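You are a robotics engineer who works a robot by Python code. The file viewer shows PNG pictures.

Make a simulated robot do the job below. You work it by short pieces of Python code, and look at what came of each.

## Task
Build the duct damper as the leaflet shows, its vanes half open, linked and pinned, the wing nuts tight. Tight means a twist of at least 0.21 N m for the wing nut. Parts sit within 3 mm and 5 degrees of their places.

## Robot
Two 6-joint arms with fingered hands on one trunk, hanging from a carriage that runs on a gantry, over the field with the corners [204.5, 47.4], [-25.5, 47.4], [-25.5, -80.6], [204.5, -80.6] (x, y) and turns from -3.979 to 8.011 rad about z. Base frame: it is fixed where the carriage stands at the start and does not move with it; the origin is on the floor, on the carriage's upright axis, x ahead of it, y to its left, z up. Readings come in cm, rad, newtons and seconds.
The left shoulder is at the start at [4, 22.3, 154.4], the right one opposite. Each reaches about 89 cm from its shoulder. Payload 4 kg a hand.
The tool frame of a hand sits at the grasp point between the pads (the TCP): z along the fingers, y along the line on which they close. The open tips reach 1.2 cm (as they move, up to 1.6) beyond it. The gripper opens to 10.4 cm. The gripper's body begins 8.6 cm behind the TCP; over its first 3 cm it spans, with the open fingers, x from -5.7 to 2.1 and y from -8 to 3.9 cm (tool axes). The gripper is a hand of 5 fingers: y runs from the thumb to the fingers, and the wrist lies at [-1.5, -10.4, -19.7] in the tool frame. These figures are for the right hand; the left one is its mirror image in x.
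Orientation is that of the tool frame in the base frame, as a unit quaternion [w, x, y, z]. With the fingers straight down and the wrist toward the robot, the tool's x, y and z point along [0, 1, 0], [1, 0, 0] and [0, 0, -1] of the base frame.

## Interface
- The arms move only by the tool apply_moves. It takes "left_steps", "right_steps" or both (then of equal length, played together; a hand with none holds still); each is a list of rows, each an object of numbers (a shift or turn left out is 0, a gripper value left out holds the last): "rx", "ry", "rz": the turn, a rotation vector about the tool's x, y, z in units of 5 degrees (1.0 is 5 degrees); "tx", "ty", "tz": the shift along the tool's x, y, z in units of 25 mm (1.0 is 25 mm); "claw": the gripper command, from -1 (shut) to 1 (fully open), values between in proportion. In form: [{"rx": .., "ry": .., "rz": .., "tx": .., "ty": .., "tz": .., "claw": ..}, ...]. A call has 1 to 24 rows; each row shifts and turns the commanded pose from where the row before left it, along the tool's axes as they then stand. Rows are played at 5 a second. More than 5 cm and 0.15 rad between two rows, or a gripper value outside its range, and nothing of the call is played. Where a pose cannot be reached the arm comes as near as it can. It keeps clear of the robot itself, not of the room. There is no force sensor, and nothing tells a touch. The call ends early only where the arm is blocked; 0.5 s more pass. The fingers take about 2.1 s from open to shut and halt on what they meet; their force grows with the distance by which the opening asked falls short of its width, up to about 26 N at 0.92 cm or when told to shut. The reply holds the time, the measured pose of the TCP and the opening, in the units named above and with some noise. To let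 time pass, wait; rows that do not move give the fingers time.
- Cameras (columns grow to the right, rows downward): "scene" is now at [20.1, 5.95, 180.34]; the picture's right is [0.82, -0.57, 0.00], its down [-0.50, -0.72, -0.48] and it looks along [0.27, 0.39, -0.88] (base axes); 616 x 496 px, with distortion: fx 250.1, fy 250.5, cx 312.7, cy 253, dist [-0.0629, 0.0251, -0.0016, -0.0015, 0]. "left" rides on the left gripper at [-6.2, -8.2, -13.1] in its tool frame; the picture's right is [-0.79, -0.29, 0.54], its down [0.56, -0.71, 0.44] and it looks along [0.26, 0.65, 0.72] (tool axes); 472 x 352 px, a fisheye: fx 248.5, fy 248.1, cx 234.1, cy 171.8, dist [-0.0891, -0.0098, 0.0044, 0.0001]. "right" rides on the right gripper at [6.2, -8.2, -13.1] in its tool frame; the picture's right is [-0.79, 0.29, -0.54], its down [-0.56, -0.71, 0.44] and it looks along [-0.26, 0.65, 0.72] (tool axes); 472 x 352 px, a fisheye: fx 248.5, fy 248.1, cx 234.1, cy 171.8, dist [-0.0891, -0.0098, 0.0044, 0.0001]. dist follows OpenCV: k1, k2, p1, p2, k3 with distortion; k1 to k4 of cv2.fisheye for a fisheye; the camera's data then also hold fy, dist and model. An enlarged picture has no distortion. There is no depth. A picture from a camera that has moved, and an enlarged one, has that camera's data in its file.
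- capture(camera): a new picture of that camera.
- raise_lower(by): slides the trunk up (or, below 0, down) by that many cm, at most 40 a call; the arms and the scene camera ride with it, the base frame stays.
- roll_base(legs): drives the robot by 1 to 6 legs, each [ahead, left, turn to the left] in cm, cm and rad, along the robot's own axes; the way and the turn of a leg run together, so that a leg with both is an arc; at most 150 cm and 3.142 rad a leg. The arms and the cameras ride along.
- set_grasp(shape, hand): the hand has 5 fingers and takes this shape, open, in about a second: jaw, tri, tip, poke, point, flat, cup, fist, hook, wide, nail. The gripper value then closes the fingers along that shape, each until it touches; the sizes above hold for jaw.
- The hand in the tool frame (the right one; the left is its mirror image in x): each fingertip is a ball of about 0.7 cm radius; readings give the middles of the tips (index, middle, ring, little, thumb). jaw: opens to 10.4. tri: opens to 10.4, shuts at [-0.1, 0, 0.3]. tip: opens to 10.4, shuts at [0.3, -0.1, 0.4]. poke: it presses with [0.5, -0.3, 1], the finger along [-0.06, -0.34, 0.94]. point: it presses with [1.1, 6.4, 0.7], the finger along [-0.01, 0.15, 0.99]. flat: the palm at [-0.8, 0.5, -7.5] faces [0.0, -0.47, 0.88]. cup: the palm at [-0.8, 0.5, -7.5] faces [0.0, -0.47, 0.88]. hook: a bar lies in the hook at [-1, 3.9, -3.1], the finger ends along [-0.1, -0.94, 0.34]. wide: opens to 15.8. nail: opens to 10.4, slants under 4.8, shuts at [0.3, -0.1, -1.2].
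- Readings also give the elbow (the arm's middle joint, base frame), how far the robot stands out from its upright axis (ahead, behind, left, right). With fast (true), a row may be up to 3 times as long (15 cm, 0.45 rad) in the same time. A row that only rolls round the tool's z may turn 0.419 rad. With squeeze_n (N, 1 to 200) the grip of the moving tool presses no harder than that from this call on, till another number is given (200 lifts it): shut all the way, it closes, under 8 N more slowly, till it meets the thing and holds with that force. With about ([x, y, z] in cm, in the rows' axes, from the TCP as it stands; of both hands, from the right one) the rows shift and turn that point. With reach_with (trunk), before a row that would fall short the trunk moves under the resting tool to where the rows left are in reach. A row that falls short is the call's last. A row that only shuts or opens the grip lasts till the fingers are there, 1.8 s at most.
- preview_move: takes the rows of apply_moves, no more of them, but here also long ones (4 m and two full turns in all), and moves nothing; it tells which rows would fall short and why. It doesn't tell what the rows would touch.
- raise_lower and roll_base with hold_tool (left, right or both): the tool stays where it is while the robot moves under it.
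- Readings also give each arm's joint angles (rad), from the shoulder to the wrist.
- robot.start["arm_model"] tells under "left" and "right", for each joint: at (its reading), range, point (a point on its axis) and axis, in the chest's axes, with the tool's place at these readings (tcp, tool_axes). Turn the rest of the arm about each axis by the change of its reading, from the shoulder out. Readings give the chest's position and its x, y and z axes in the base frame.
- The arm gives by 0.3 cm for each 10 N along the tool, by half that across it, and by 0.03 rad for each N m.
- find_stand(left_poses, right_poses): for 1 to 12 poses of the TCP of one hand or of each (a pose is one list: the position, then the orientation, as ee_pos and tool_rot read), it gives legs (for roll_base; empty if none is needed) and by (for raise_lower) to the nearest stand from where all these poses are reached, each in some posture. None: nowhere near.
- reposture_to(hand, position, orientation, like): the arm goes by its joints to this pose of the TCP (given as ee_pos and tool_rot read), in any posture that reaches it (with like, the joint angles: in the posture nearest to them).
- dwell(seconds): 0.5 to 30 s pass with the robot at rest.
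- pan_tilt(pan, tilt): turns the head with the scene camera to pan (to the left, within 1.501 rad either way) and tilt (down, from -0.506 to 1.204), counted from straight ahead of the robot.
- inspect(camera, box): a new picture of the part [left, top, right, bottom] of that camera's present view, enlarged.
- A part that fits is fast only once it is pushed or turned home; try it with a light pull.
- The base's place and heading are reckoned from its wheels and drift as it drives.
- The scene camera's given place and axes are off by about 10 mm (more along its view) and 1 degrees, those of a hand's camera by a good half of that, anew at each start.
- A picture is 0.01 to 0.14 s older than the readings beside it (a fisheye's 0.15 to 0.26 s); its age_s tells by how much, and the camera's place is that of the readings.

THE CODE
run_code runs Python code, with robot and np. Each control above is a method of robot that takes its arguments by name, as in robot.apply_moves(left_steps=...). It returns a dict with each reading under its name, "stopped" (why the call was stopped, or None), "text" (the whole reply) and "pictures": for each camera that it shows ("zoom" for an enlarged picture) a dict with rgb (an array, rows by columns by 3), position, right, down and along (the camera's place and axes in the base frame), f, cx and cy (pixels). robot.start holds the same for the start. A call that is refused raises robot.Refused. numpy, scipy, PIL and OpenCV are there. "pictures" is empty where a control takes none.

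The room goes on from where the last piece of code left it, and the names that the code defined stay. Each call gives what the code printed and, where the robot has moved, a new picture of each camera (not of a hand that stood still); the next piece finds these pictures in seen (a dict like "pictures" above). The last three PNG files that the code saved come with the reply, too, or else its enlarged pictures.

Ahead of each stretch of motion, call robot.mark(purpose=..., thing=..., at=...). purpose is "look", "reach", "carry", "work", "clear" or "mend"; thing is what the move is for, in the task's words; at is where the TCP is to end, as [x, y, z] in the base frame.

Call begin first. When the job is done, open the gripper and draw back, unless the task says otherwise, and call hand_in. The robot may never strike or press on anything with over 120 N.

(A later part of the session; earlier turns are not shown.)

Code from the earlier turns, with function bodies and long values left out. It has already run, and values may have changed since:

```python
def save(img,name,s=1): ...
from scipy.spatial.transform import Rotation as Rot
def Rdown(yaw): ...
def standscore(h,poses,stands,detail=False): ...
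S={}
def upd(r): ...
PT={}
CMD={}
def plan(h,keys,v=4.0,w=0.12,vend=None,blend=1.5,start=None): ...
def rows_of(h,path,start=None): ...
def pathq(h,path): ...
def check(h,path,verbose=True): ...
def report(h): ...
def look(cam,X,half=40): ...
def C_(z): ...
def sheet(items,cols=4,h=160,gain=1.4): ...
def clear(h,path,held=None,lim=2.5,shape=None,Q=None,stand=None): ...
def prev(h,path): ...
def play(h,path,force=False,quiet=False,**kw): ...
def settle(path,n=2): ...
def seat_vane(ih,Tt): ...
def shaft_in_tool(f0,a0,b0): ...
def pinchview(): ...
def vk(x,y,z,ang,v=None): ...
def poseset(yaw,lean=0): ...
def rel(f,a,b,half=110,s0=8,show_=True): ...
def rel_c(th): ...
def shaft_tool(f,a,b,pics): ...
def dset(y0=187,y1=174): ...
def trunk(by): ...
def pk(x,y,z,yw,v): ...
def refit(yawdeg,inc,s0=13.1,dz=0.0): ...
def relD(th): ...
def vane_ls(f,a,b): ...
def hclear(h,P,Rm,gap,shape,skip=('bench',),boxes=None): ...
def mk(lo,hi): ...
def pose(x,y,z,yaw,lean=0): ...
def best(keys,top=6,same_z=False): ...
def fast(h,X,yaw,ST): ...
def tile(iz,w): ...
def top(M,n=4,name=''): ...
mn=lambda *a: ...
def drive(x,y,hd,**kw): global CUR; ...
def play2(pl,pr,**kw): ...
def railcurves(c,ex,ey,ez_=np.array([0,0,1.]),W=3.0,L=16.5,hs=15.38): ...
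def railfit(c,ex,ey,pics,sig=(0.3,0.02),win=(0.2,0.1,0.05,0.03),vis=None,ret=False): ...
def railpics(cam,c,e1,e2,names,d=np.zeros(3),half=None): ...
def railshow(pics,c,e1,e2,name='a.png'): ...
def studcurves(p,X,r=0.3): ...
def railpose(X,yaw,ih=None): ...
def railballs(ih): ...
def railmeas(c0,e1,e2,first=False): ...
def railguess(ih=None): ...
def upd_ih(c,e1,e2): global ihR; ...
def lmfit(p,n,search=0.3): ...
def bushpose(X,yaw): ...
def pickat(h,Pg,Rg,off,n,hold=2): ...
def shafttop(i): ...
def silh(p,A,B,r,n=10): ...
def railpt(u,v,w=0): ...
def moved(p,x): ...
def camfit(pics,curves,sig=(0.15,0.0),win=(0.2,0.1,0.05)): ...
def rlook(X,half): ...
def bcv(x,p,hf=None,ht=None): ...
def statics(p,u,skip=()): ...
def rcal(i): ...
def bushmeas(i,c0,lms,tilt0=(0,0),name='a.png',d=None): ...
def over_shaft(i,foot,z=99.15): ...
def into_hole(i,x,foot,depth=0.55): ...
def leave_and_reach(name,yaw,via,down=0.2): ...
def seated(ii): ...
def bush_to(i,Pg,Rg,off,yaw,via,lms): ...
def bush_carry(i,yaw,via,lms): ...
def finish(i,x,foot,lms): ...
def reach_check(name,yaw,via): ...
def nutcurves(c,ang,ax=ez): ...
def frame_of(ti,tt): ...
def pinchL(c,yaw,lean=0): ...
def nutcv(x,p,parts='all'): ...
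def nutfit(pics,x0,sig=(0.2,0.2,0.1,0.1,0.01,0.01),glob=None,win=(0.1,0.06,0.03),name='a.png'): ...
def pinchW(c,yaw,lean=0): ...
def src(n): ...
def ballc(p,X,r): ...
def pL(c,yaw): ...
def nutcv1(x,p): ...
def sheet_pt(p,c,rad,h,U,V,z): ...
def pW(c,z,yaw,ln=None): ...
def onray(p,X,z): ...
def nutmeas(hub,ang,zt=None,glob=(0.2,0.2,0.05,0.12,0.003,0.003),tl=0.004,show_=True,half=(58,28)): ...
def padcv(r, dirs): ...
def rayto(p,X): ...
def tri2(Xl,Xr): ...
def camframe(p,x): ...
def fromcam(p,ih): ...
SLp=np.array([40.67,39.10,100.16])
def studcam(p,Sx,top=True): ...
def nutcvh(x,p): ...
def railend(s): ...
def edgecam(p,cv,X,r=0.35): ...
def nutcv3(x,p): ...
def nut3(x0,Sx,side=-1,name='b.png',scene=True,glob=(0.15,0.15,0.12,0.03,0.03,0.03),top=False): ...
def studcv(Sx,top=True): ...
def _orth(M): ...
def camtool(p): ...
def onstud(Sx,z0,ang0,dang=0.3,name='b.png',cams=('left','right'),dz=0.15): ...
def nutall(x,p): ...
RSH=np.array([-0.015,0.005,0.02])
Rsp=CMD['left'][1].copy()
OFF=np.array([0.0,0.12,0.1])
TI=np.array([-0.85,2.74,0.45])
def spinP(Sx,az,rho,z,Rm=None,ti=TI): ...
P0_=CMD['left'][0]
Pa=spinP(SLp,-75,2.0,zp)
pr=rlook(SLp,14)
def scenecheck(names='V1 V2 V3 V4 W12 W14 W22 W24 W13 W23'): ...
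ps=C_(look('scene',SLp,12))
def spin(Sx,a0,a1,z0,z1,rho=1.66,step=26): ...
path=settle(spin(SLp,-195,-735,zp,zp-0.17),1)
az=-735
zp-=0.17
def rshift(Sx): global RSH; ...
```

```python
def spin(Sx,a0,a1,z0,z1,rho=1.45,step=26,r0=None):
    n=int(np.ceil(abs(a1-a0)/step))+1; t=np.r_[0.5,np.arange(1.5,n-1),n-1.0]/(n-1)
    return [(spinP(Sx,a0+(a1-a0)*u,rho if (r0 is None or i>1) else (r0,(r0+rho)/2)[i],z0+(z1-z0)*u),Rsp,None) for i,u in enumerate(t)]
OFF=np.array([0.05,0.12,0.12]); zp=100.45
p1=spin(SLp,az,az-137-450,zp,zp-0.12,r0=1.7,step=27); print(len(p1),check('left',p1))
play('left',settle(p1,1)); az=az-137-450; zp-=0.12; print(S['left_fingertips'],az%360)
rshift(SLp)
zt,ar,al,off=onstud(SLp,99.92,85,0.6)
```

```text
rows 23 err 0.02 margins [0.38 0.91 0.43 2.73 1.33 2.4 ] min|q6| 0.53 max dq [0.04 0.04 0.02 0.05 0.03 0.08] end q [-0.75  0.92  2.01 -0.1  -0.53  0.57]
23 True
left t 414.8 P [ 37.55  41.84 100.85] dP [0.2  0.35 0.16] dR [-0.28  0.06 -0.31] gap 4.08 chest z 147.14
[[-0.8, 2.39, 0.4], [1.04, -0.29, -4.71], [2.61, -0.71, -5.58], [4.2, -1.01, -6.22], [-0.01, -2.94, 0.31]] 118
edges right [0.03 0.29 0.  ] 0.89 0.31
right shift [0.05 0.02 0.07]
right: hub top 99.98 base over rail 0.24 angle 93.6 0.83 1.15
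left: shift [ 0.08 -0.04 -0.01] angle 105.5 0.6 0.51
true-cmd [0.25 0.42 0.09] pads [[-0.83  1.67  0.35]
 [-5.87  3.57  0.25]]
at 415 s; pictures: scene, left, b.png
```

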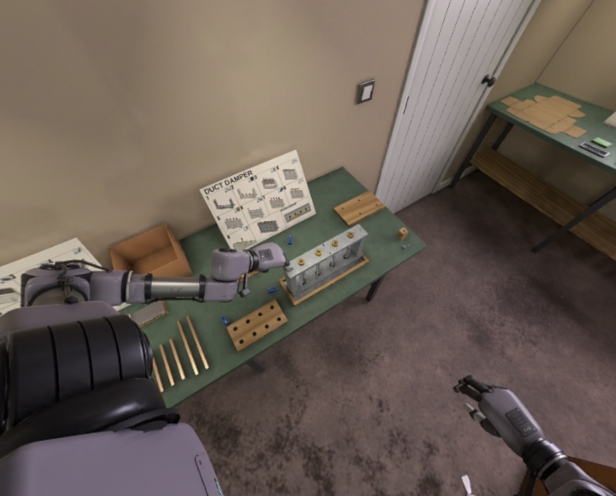

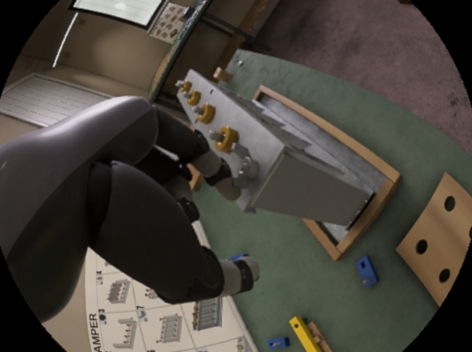

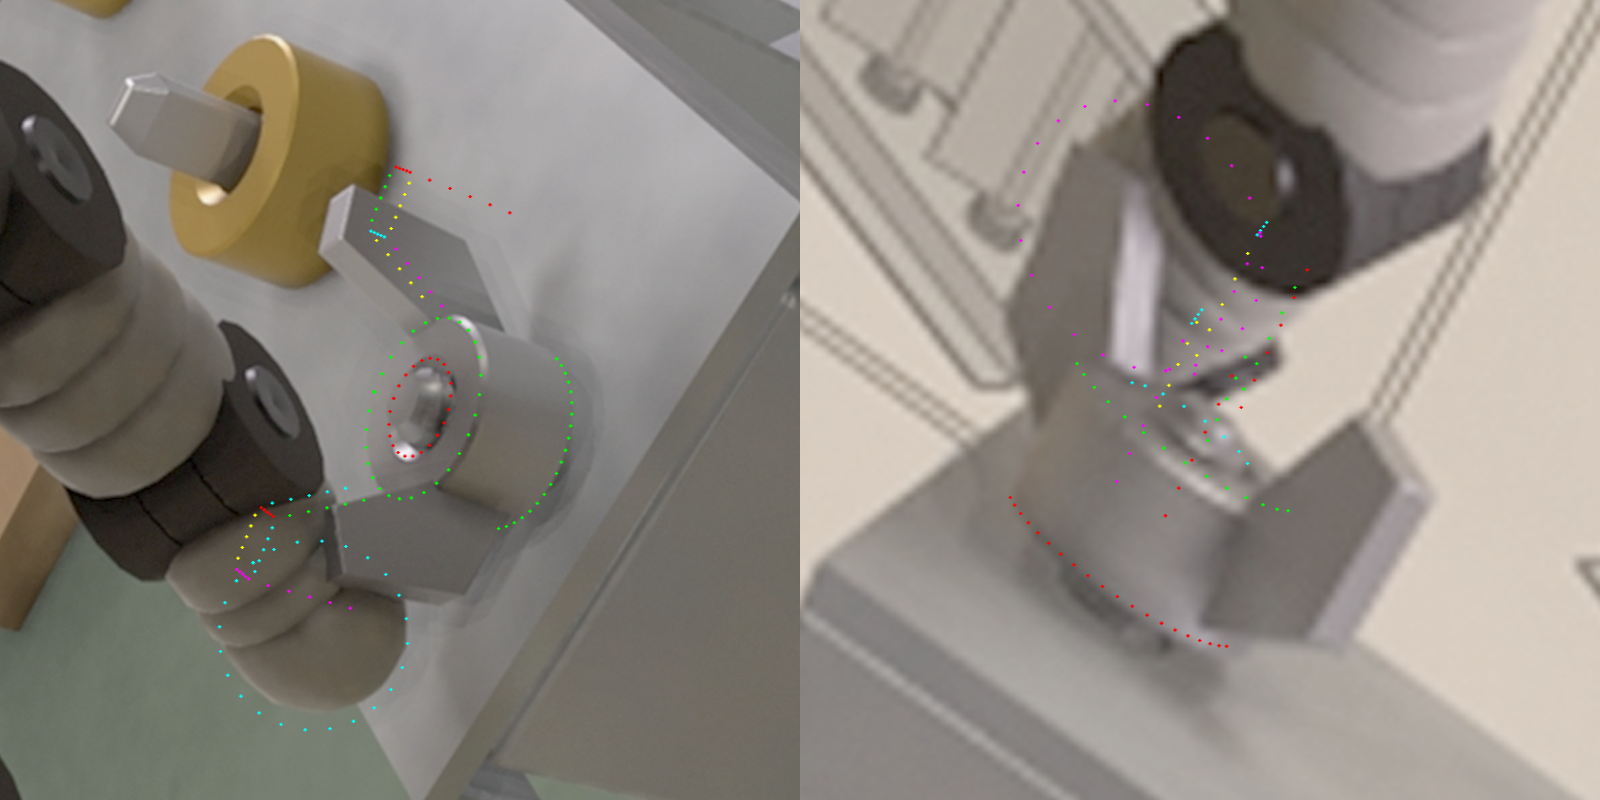

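```python
scenecheck('V1 V2 V4 W14 W24')
pl=C_(look('left',SLp,40)); pr=rlook(SLp-[0,0,0.2],9); ps=C_(look('scene',SLp,9))
save(sheet([(pl,[],SLp,2.3),(pr,[],SLp-[0,0,0.2],1.9)],2,420,1.7),'a.png'); save(sheet([(ps,[],SLp,3)],1,300,1.5),'c.png')
zt,ar,al,off=onstud(SLp,99.97,147,0.25)
```

```text
V1 [-0.01  0.09] 0.004 1.0
V2 [-0.04  0.09] 0.003 0.98
V4 [-0.02  0.07] 0.005 0.95
W14 [0.06 0.09] 0.004 0.93
W24 [0.08 0.07] 0.003 1.0
right: hub top 100.077 base over rail 0.337 angle 143.9 0.84 0.62
left: shift [0.12 0.   0.05] angle 143.4 0.71 0.62
true-cmd [0.29 0.45 0.15] pads [[-0.79  1.7   0.31]
 [-5.83  3.61  0.22]]
at 415 s; pictures: a.png, c.png, b.png
```

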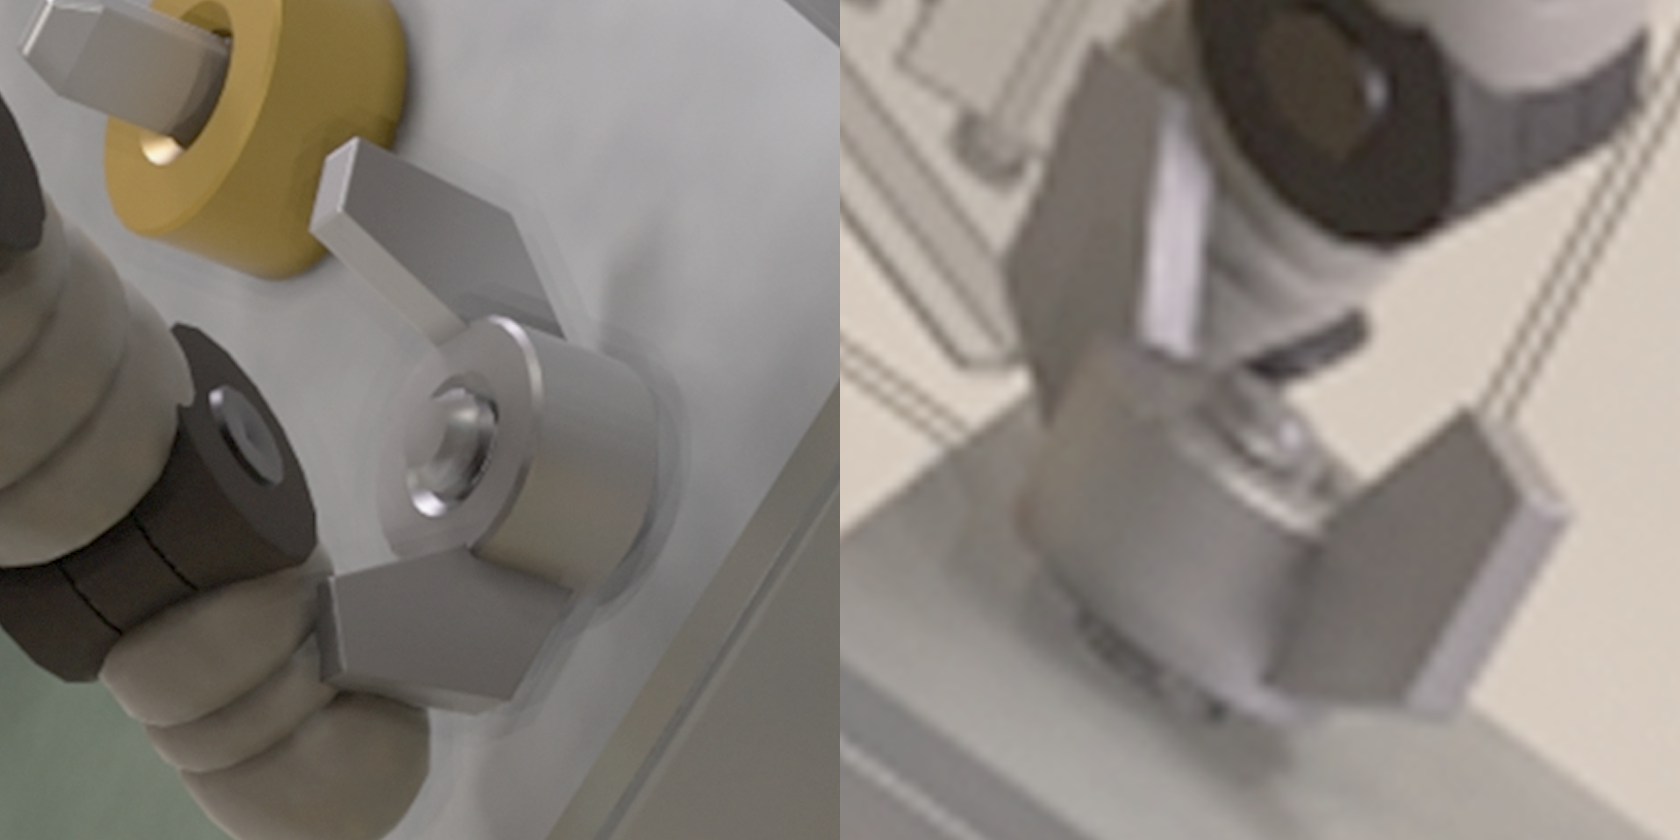

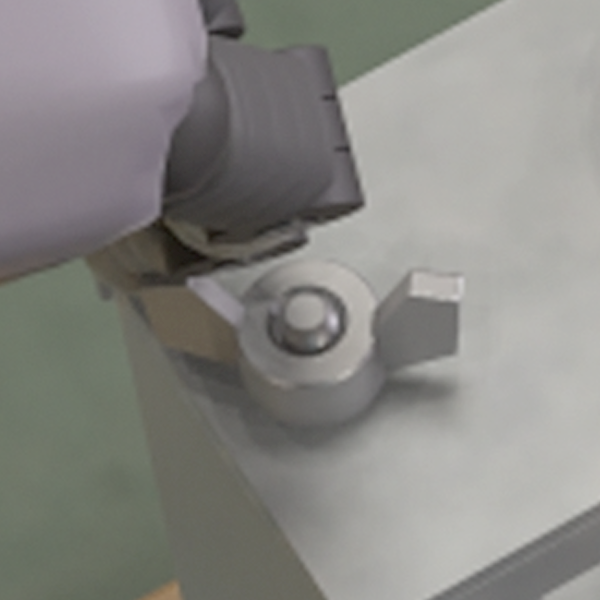

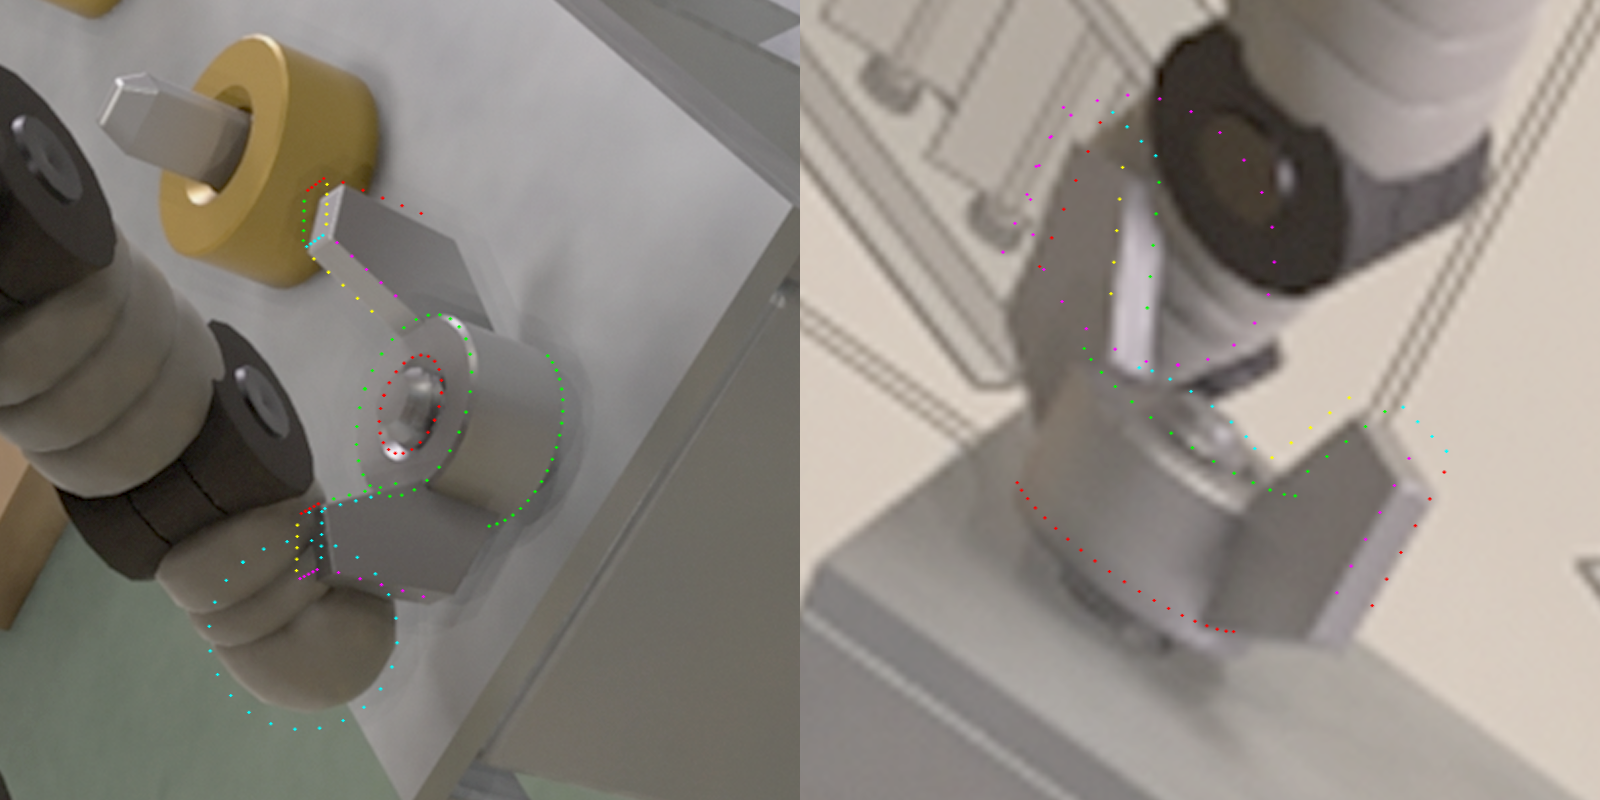

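```python
MC=np.array([-0.34,-0.02,0.32]); SK=14
def pV(c,z,yaw): Rm=Rdown(yaw+SK); return np.r_[c[:2],z]-Rm@MC,Rm
cS=SLp-np.array([0.03,0.12,0]); ZO=0.1
print(standscore('left',[pV(cS,100.5,y) for y in range(-130,111,10)],[(5.39,-7.16,147.1,3.03)]))
P0_,R0_=CMD['left']; zup=99.98+2.0-ZO
keys=[(P0_+np.array([-0.35,0.55,0.5]),R0_,None),(P0_+np.array([-0.2,0.5,1.9]),R0_,None),(*pV(cS,zup+0.5,12),1.55),(*pV(cS,zup,12),1.55)]
path=plan('left',keys,v=1.3,w=0.13,blend=1.0); path=settle(path,2)
print(check('left',path)); clear('left',path,lim=1.5); print([round(g,2) for p_,r_,g in path if g]); print(prev('left',path))
```

```text
[[-0.82  0.1   0.25  0.41  0.58  0.77  0.73  0.67  0.59  0.5   0.49  0.5   0.48  0.47  0.46  0.46  0.48  0.5   0.51  0.42  0.33  0.23  0.14  0.04
  -1.41]]
rows 11 err 0.02 margins [0.29 0.89 0.4  2.58 0.93 2.06] min|q6| 0.5 max dq [0.09 0.13 0.04 0.13 0.11 0.26] end q [-0.45  0.72  2.09  0.16 -1.08  0.87]
True
clear {'fingers-postL': (1.1, 0), 'fingers-toprail': (1.1, 0), 'fingers-studL': (0.7, 0), 'thumb-studL': (1.3, 10)}
[np.float64(4.3), np.float64(4.3), np.float64(3.94), np.float64(3.47), np.float64(3.0), np.float64(2.54), np.float64(2.07), np.float64(1.6), 1.55]
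['every row is in reach']
at 415 s; pictures: scene
```

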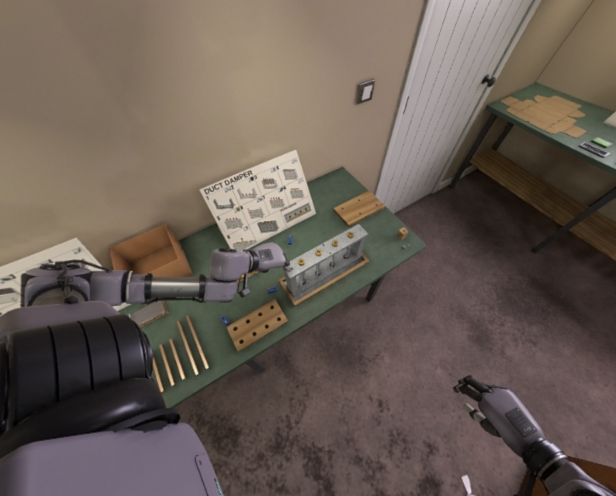

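```python
path=[(p_,r_,1.55 if i==3 else None) for i,(p_,r_,g) in enumerate(path)]
robot.mark(purpose='reach',thing='wing nut (left): fingertips behind both wings',at=[float(v) for v in path[-1][0]])
play('left',path); print(S['left_fingertips'])
scenecheck('V1 V2 V4 W14 W24')
rshift(SLp)
zt,ar,al,off=onstud(SLp,99.97,144,0.25,dz=0.06)
```

```text
left t 417.3 P [ 40.56  39.56 102.35] dP [0.05 0.27 0.15] dR [-0.1   0.06 -0.58] gap 1.54 chest z 147.14
[[-0.71, 1.39, 0.35], [0.95, -0.39, -4.72], [2.61, -0.7, -5.53], [4.2, -1.01, -6.22], [-0.04, -1.44, 0.26]]
V1 [-0.01  0.1 ] 0.004 1.0
V2 [-0.03  0.1 ] 0.004 1.0
V4 [-0.01  0.08] 0.007 0.95
W14 [0.06 0.1 ] 0.005 1.0
W24 [0.08 0.07] 0.003 1.0
edges right [-0.    0.06  0.  ] 0.95 0.5
right shift [0.   0.01 0.02]
right: hub top 99.957 base over rail 0.217 angle 148.0 0.88 0.98
left: shift [-0.14 -0.05 -0.18] angle 142.3 0.77 0.73
true-cmd [0.01 0.34 0.01] pads [[ 1.41  0.49  1.9 ]
 [-1.43 -0.12  1.99]]
at 417 s; pictures: scene, left, b.png
```

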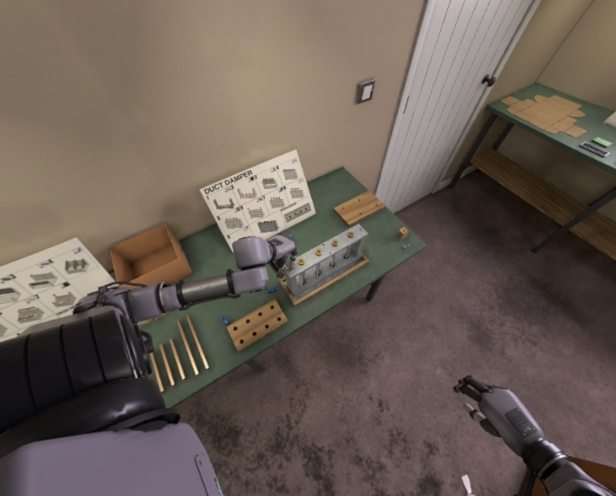

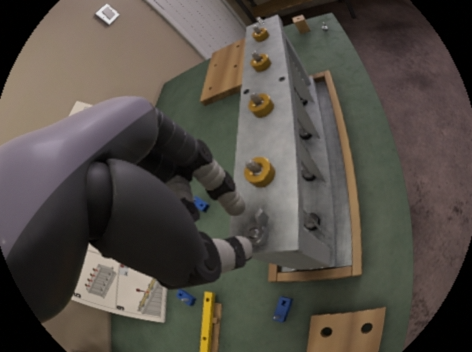

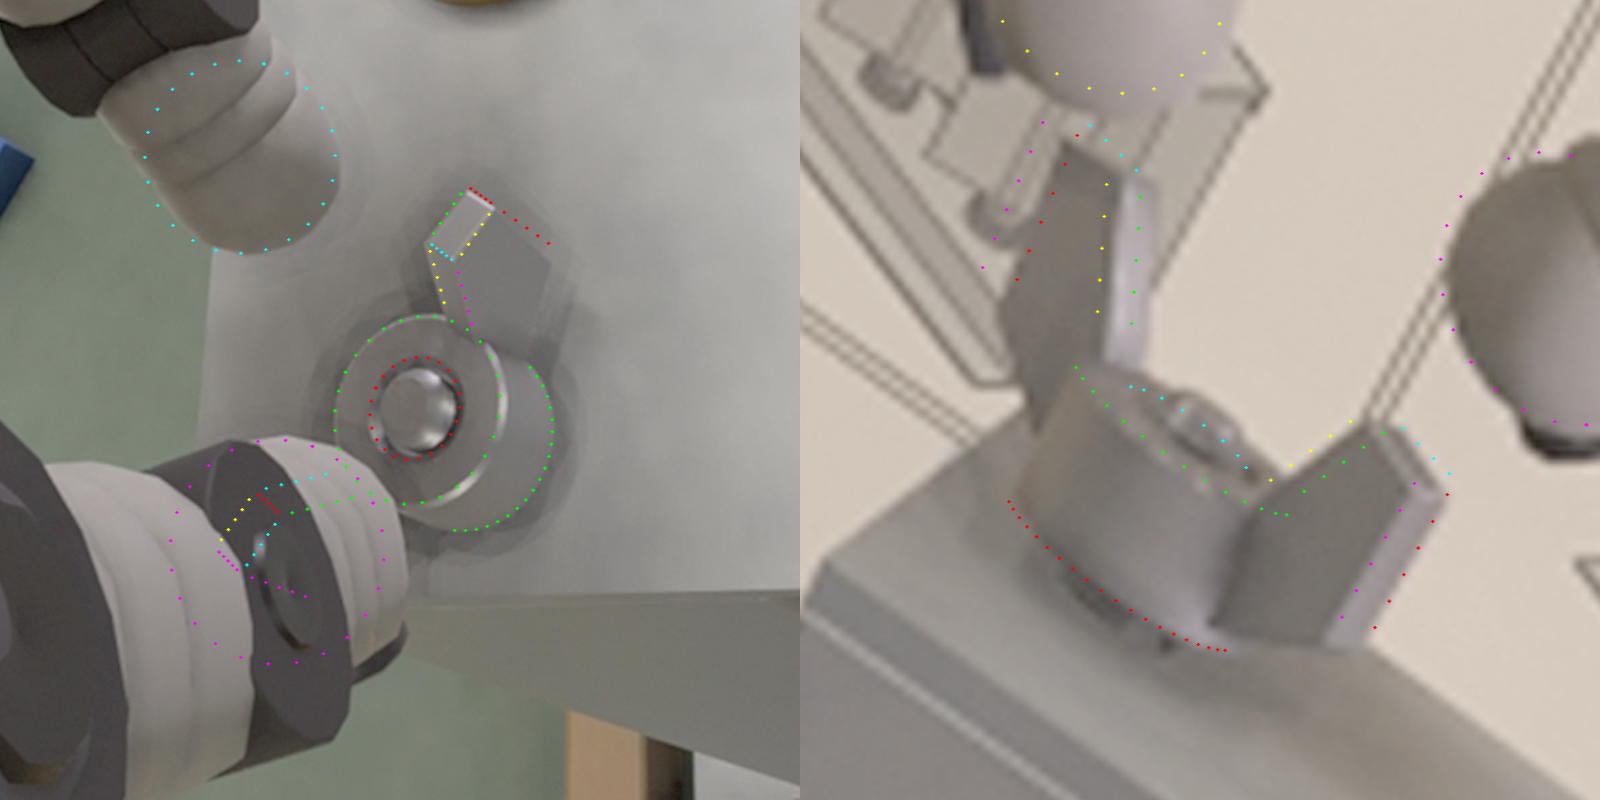

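```python
cS=SLp-np.array([0.02,0.27,0]); zw=100.42
def stroke(c,z,y0,y1,lift=1.5,down=True,dz=0.0,step=8.5):
    p=[(*pV(c,z+lift*0.45,y0),None),(*pV(c,z+0.05,y0-1),None)] if down else []
    ys=[y0-5] if down else [y0-4]
    n=int(np.ceil((ys[0]-y1-4)/step)); ys+=list(np.linspace(ys[0],y1+4,n+1)[1:])+[y1]
    return p+[(*pV(c,z-dz*(y0-y)/(y0-y1),y),None) for y in ys]
path=stroke(cS,zw,12,-105,dz=0.03); print(check('left',path)); print(prev('left',path)); clear('left',path,lim=1.0)
robot.mark(purpose='work',thing='wing nut (left): screw it down',at=[float(v) for v in path[-1][0]])
play('left',settle(path,1)); print(S['left_fingertips'],S["left joints allow a turn about the tool's z of"])
rshift(SLp)
zt,ar,al,off=onstud(SLp,99.93,42,0.35,dz=0.06)
```

```text
rows 17 err 0.01 margins [0.62 0.85 0.44 1.31 0.33 1.43] min|q6| 0.64 max dq [0.08 0.08 0.05 0.21 0.15 0.26] end q [ 0.08  0.81  1.58  1.46 -1.67 -1.57]
True
['every row is in reach']
clear {'fingers-studL': (0.4, 2), 'thumb-studL': (0.0, 10), 'fingers-postL': (0.8, 16), 'fingers-toprail': (0.7, 2), 'thumb-postL': (0.8, 6), 'thumb-toprail': (0.8, 16)}
left t 421.4 P [ 41.09  39.13 100.74] dP [0.1  0.33 0.03] dR [-0.34 -0.11 -0.72] gap 1.14 chest z 147.14
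[[-0.7, 1.4, 0.46], [0.95, -0.39, -4.72], [2.61, -0.7, -5.53], [4.2, -1.01, -6.22], [-0.04, -1.44, 0.26]] [0.349, -3.665]
edges right [-0.02  0.15 -0.  ] 0.94 0.44
right shift [-0.    0.01  0.04]
right: hub top 99.927 base over rail 0.187 angle 38.1 0.83 0.78
left: shift [-0.04 -0.01  0.02] angle 43.2 0.73 0.5
true-cmd [0.05 0.32 0.22] pads [[-0.37 -1.36  0.55]
 [ 0.37  1.47  0.74]]
at 421 s; pictures: scene, left, b.png
```

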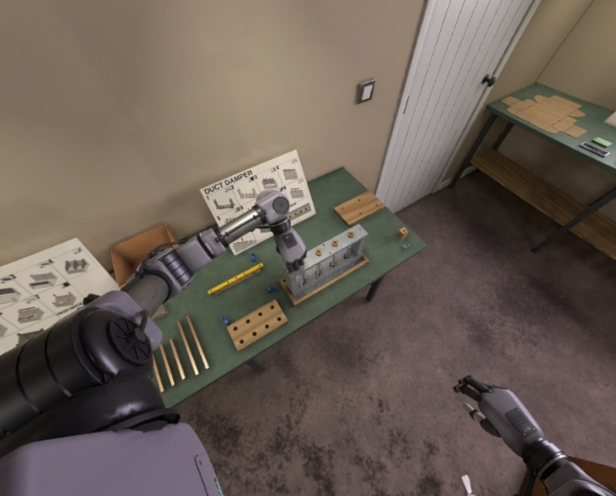

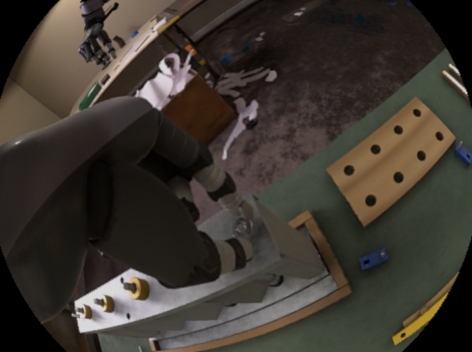

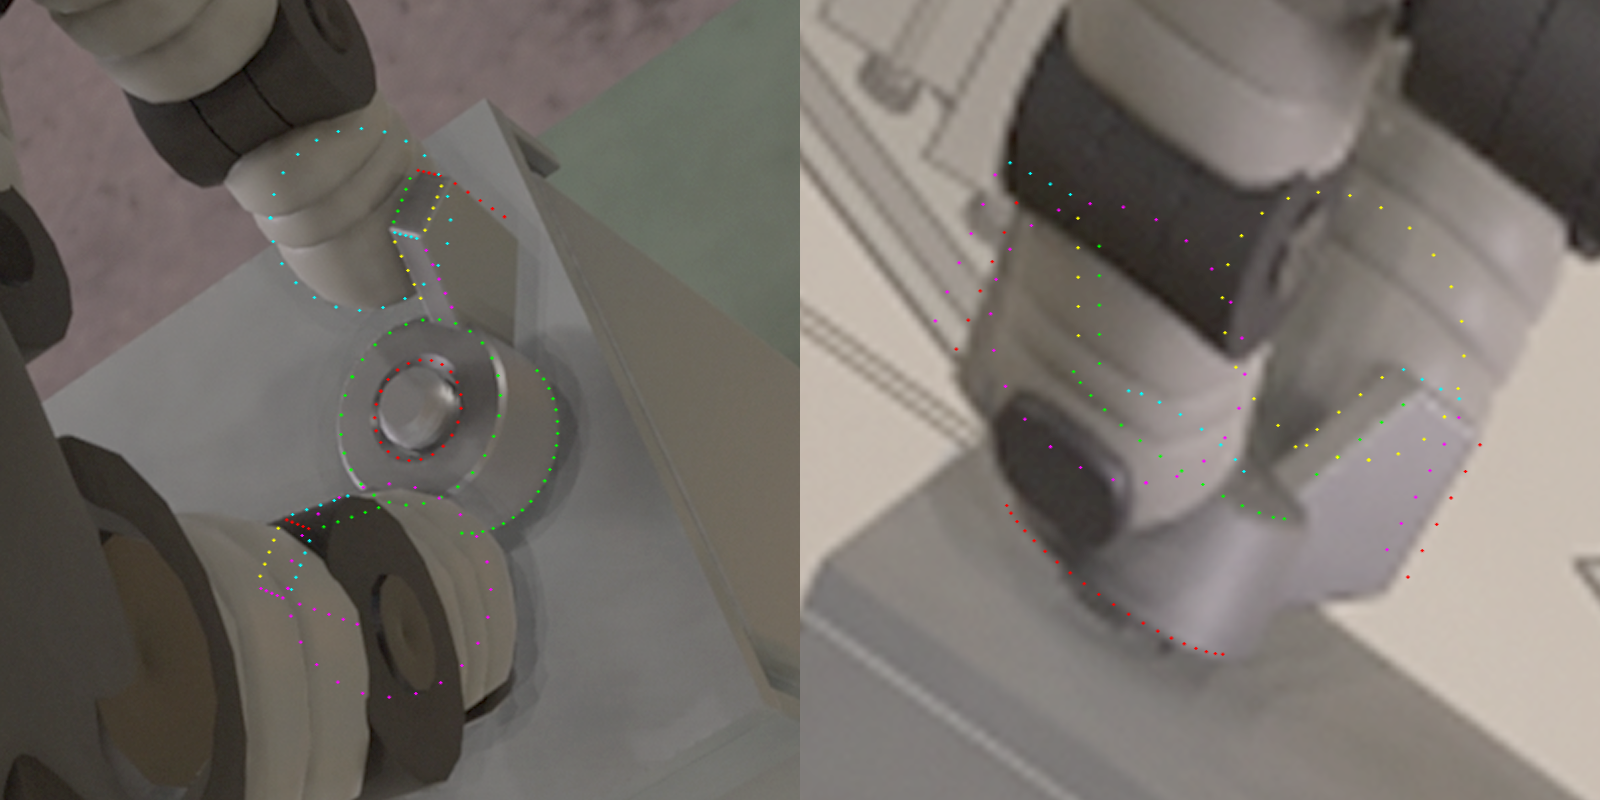

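```python
def play_about(h,path,ab,**kw):
    if not check(h,path,False): check(h,path); raise RuntimeError('path not reachable')
    for i in range(0,len(path),24):
        ch=path[i:i+24]; P0,R0=CMD[h]; rows=rows_of(h,[(p+r@ab,r,g) for p,r,g in ch],start=(P0+R0@ab,R0))
        rows=[{k:v for k,v in r.items() if abs(v)>1e-7 or k=='claw'} or {'tx':0.0} for r in rows]
        r=upd(robot.apply_moves(**{h+'_steps':rows},about=[float(v) for v in ab],**kw)); CMD[h]=(ch[-1][0].copy(),ch[-1][1].copy())
        extra=[l for l in r['text'].split('\n') if l.split(':')[0] not in robot.start and l.strip() and 'allow a turn' not in l]
        if extra: print('NOTE',extra)
        if r.get('stopped') or extra: report(h); raise RuntimeError('move ended early')
    report(h); return r
def back(c,z,y0,y1,lift=1.8):
    p=[(*pV(c,z+0.8,y0+3),None),(*pV(c,z+lift,y0+9),None)]
    a,b=y0+9,y1-9; n=int(np.ceil((b-a+14)/23.5)); w=np.r_[0.7,np.ones(n-2),0.7]; ys=a+(b-a)*np.cumsum(w)/w.sum()
    return p+[(*pV(c,z+lift,y),None) for y in ys]+[(*pV(c,z+lift-0.2,y1-1),None)]
cS=SLp-np.array([0.03,0.29,0]); zw=100.34
pb=back(cS,zw+0.05,-105,87); pp=stroke(cS,zw,87,-105,dz=0.05)
print(len(pb),len(pp),check('left',pb+pp)); 
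print([round(np.degrees(np.linalg.norm(Rot.from_matrix(a[1].T@b[1]).as_rotvec())),1) for a,b in zip([CMD['left']]+(pb+pp)[:-1],pb+pp)])
print(prev('left',pb+pp[:8]))
```

```text
rows 37 err 0.02 margins [0.56 0.37 0.41 1.26 0.13 1.42] min|q6| 0.56 max dq [0.25 0.27 0.15 0.59 0.45 0.8 ] end q [ 0.08  0.81  1.58  1.46 -1.67 -1.58]
11 26 True
[np.float64(3.0), np.float64(6.0), np.float64(16.5), np.float64(23.5), np.float64(23.5), np.float64(23.5), np.float64(23.5), np.float64(23.5), np.float64(23.5), np.float64(16.5), np.float64(8.0), np.float64(1.0), np.float64(1.0), np.float64(4.0), np.float64(8.3), np.float64(8.3), np.float64(8.3), np.float64(8.3), np.float64(8.3), np.float64(8.3), np.float64(8.3), np.float64(8.3), np.float64(8.3), np.float64(8.3), np.float64(8.3), np.float64(8.3), np.float64(8.3), np.float64(8.3), np.float64(8.3), np.float64(8.3), np.float64(8.3), np.float64(8.3), np.float64(8.3), np.float64(8.3), np.float64(8.3), np.float64(8.3), np.float64(4.0)]
['every row is in reach']
at 421 s; pictures: scene
```

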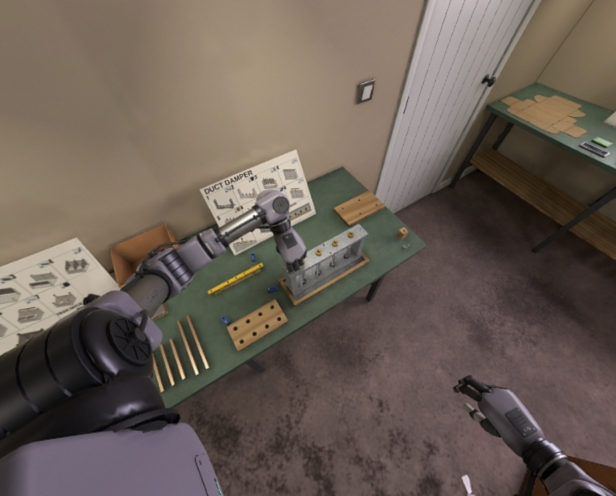

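```python
def back(c,z,y0,y1,lift=1.9,h='left'):
    p=[(*pV(c,z+0.9,y0+3),None),(*pV(c,z+lift,y0+9),None)]
    a,b=y0+9,y1-8; yf=np.linspace(a,b,60); Q=pathq(h,[(*pV(c,z+lift,y),None) for y in np.r_[np.linspace(y0,a,4),yf]])[4:,:6]
    cost=np.maximum(np.abs(np.diff(Q,axis=0)).max(1)/0.42,np.diff(yf)/22); cost[:4]*=1.4; cost[-4:]*=1.4; s=np.r_[0,np.cumsum(cost)]; n=int(np.ceil(s[-1])); ys=np.interp(np.linspace(0,s[-1],n+1)[1:],s,yf)
    return p+[(*pV(c,z+lift,y),None) for y in ys]+[(*pV(c,z+lift-0.15,y1-1),None)]
def cycle(c,z0,z1,ya,yb,yc,dz=0.05):
    pb=back(c,z0,ya,yb); pp=stroke(c,z1,yb,yc,dz=dz)
    play_about('left',pb+pp[:2],MC); play('left',pp[2:]); print(S['left_fingertips'][0],S['left_fingertips'][4])
cycle(cS,zw+0.05,zw,-105,87,-105)
rshift(SLp)
zt,ar,al,off=onstud(SLp,99.88,42,0.35,dz=0.05)
```

```text
left t 424.9 P [ 40.46  38.93 100.7 ] dP [ 0.16  0.16 -0.01] dR [-0.24  0.09 -0.24] gap 1.58 chest z 147.14
left t 430.1 P [ 41.03  39.04 100.74] dP [0.05 0.26 0.13] dR [-0.8   0.01 -0.72] gap 1.55 chest z 147.14
[-0.71, 1.49, 0.4] [0.02, -1.56, 0.3]
edges right [-0.01  0.    0.  ] 0.97 0.61
right shift [-0.01 -0.    0.  ]
right: hub top 99.861 base over rail 0.121 angle 39.9 0.82 1.09
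left: shift [-0.02  0.2  -0.07] angle 45.6 0.74 0.62
true-cmd [0.01 0.26 0.31] pads [[-0.43 -1.53  0.68]
 [ 0.39  1.5   0.74]]
at 430 s; pictures: scene, left, b.png
```

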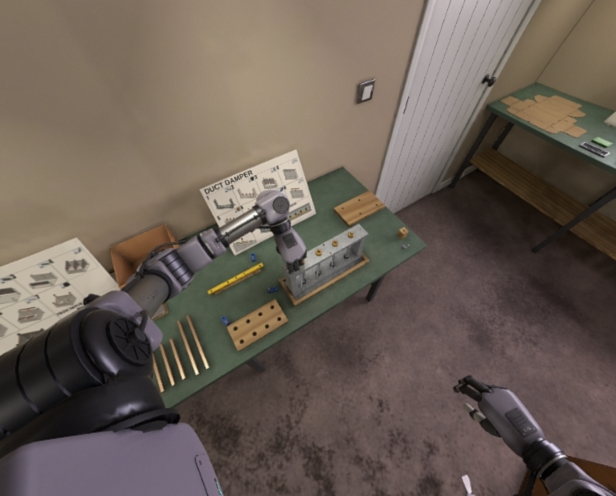

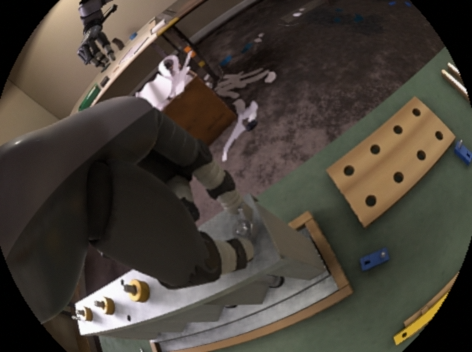

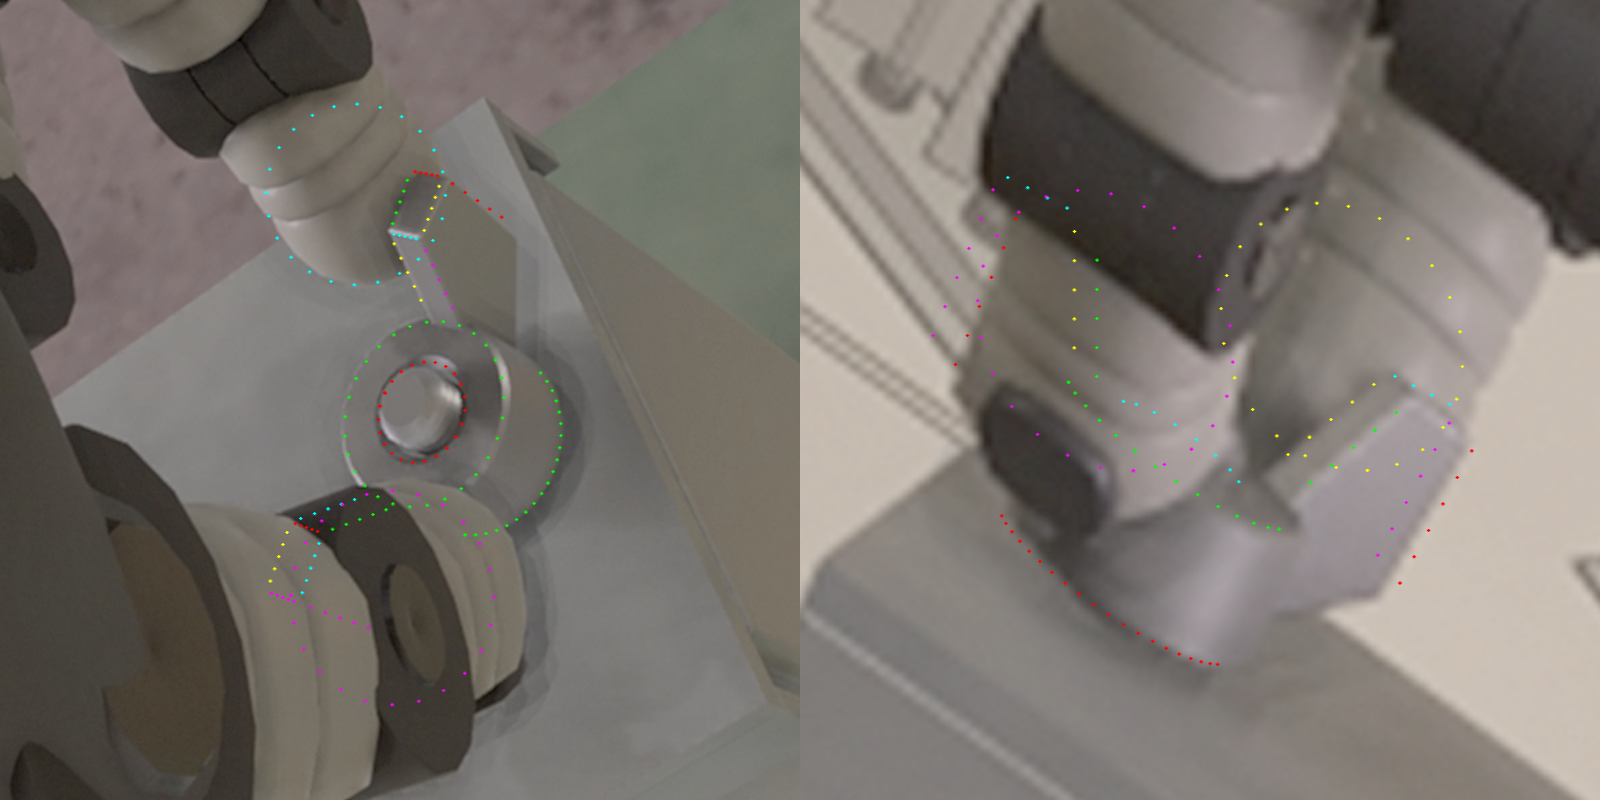

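```python
zw=100.2
cycle(cS,100.29,zw,-105,87,-105)
rshift(SLp)
zt,ar,al,off=onstud(SLp,99.82,43,0.3,dz=0.05)
```

```text
left t 433.5 P [ 40.39  38.81 100.7 ] dP [0.09 0.04 0.13] dR [-0.34 -0.03 -0.36] gap 1.37 chest z 147.14
left t 438.8 P [ 40.99  38.99 100.72] dP [0.01 0.21 0.25] dR [-0.34  0.   -0.83] gap 1.37 chest z 147.14
[-0.7, 1.33, 0.36] [-0.12, -1.65, 0.41]
edges right [-0.02  0.03 -0.  ] 0.94 0.35
right shift [-0.02 -0.    0.  ]
right: hub top 99.817 base over rail 0.077 angle 40.9 0.84 0.8
left: shift [-0.21 -0.09  0.  ] angle 43.2 0.66 0.78
true-cmd [0.08 0.15 0.29] pads [[-0.35 -1.47  0.59]
 [ 0.33  1.49  0.53]]
at 439 s; pictures: scene, b.png
```

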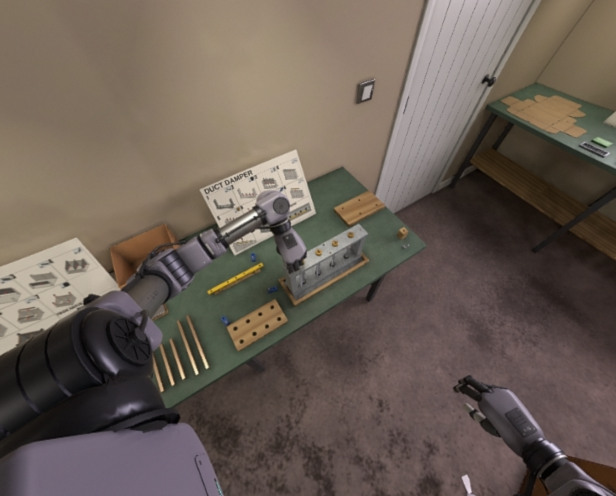

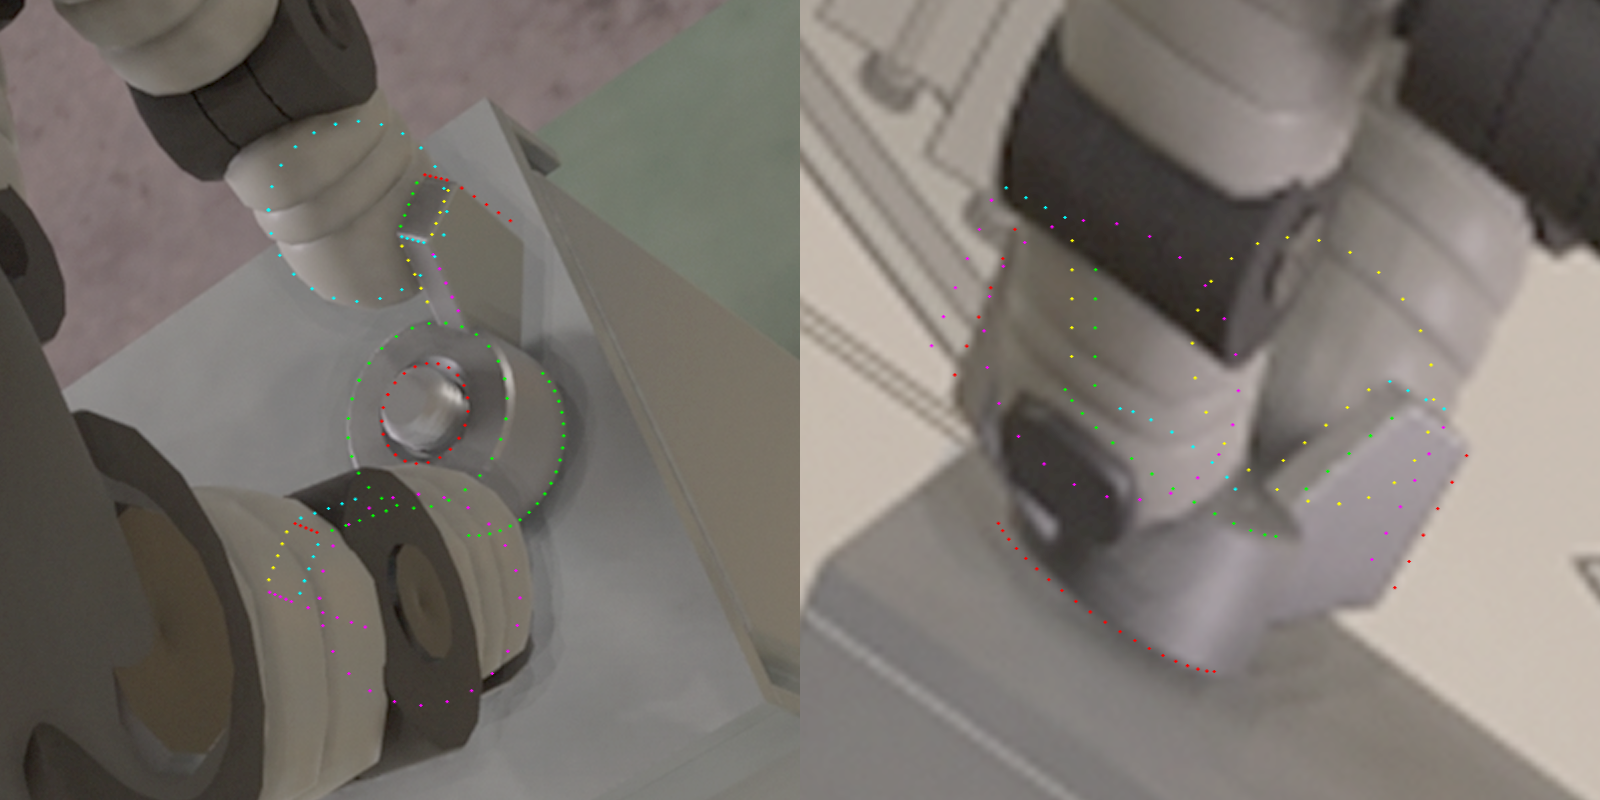

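```python
zw=100.14
cycle(cS,100.15,zw,-105,87,-40,dz=0.035)
rshift(SLp)
zt,ar,al,off=onstud(SLp,99.79,-40-32,0.3,dz=0.05)
```

```text
left t 442.3 P [ 40.43  38.95 100.63] dP [0.13 0.18 0.12] dR [-0.23 -0.02 -0.6 ] gap 1.61 chest z 147.14
left t 445.9 P [ 41.09  39.29 100.57] dP [0.28 0.18 0.14] dR [-0.41  0.01 -0.4 ] gap 1.64 chest z 147.14
[-0.69, 1.41, 0.43] [0.02, -1.64, 0.32]
edges right [ 0.01  0.32 -0.  ] 0.67 0.59
right shift [0.04 0.02 0.07]
right: hub top 99.76 base over rail 0.02 angle -76.4 0.77 0.92
left: shift [-0.02 -0.01 -0.06] angle -70.9 0.66 0.58
true-cmd [0.12 0.2  0.16] pads [[ 1.21 -1.05  0.41]
 [-1.2   0.95  0.51]]
at 446 s; pictures: scene, left, b.png
```

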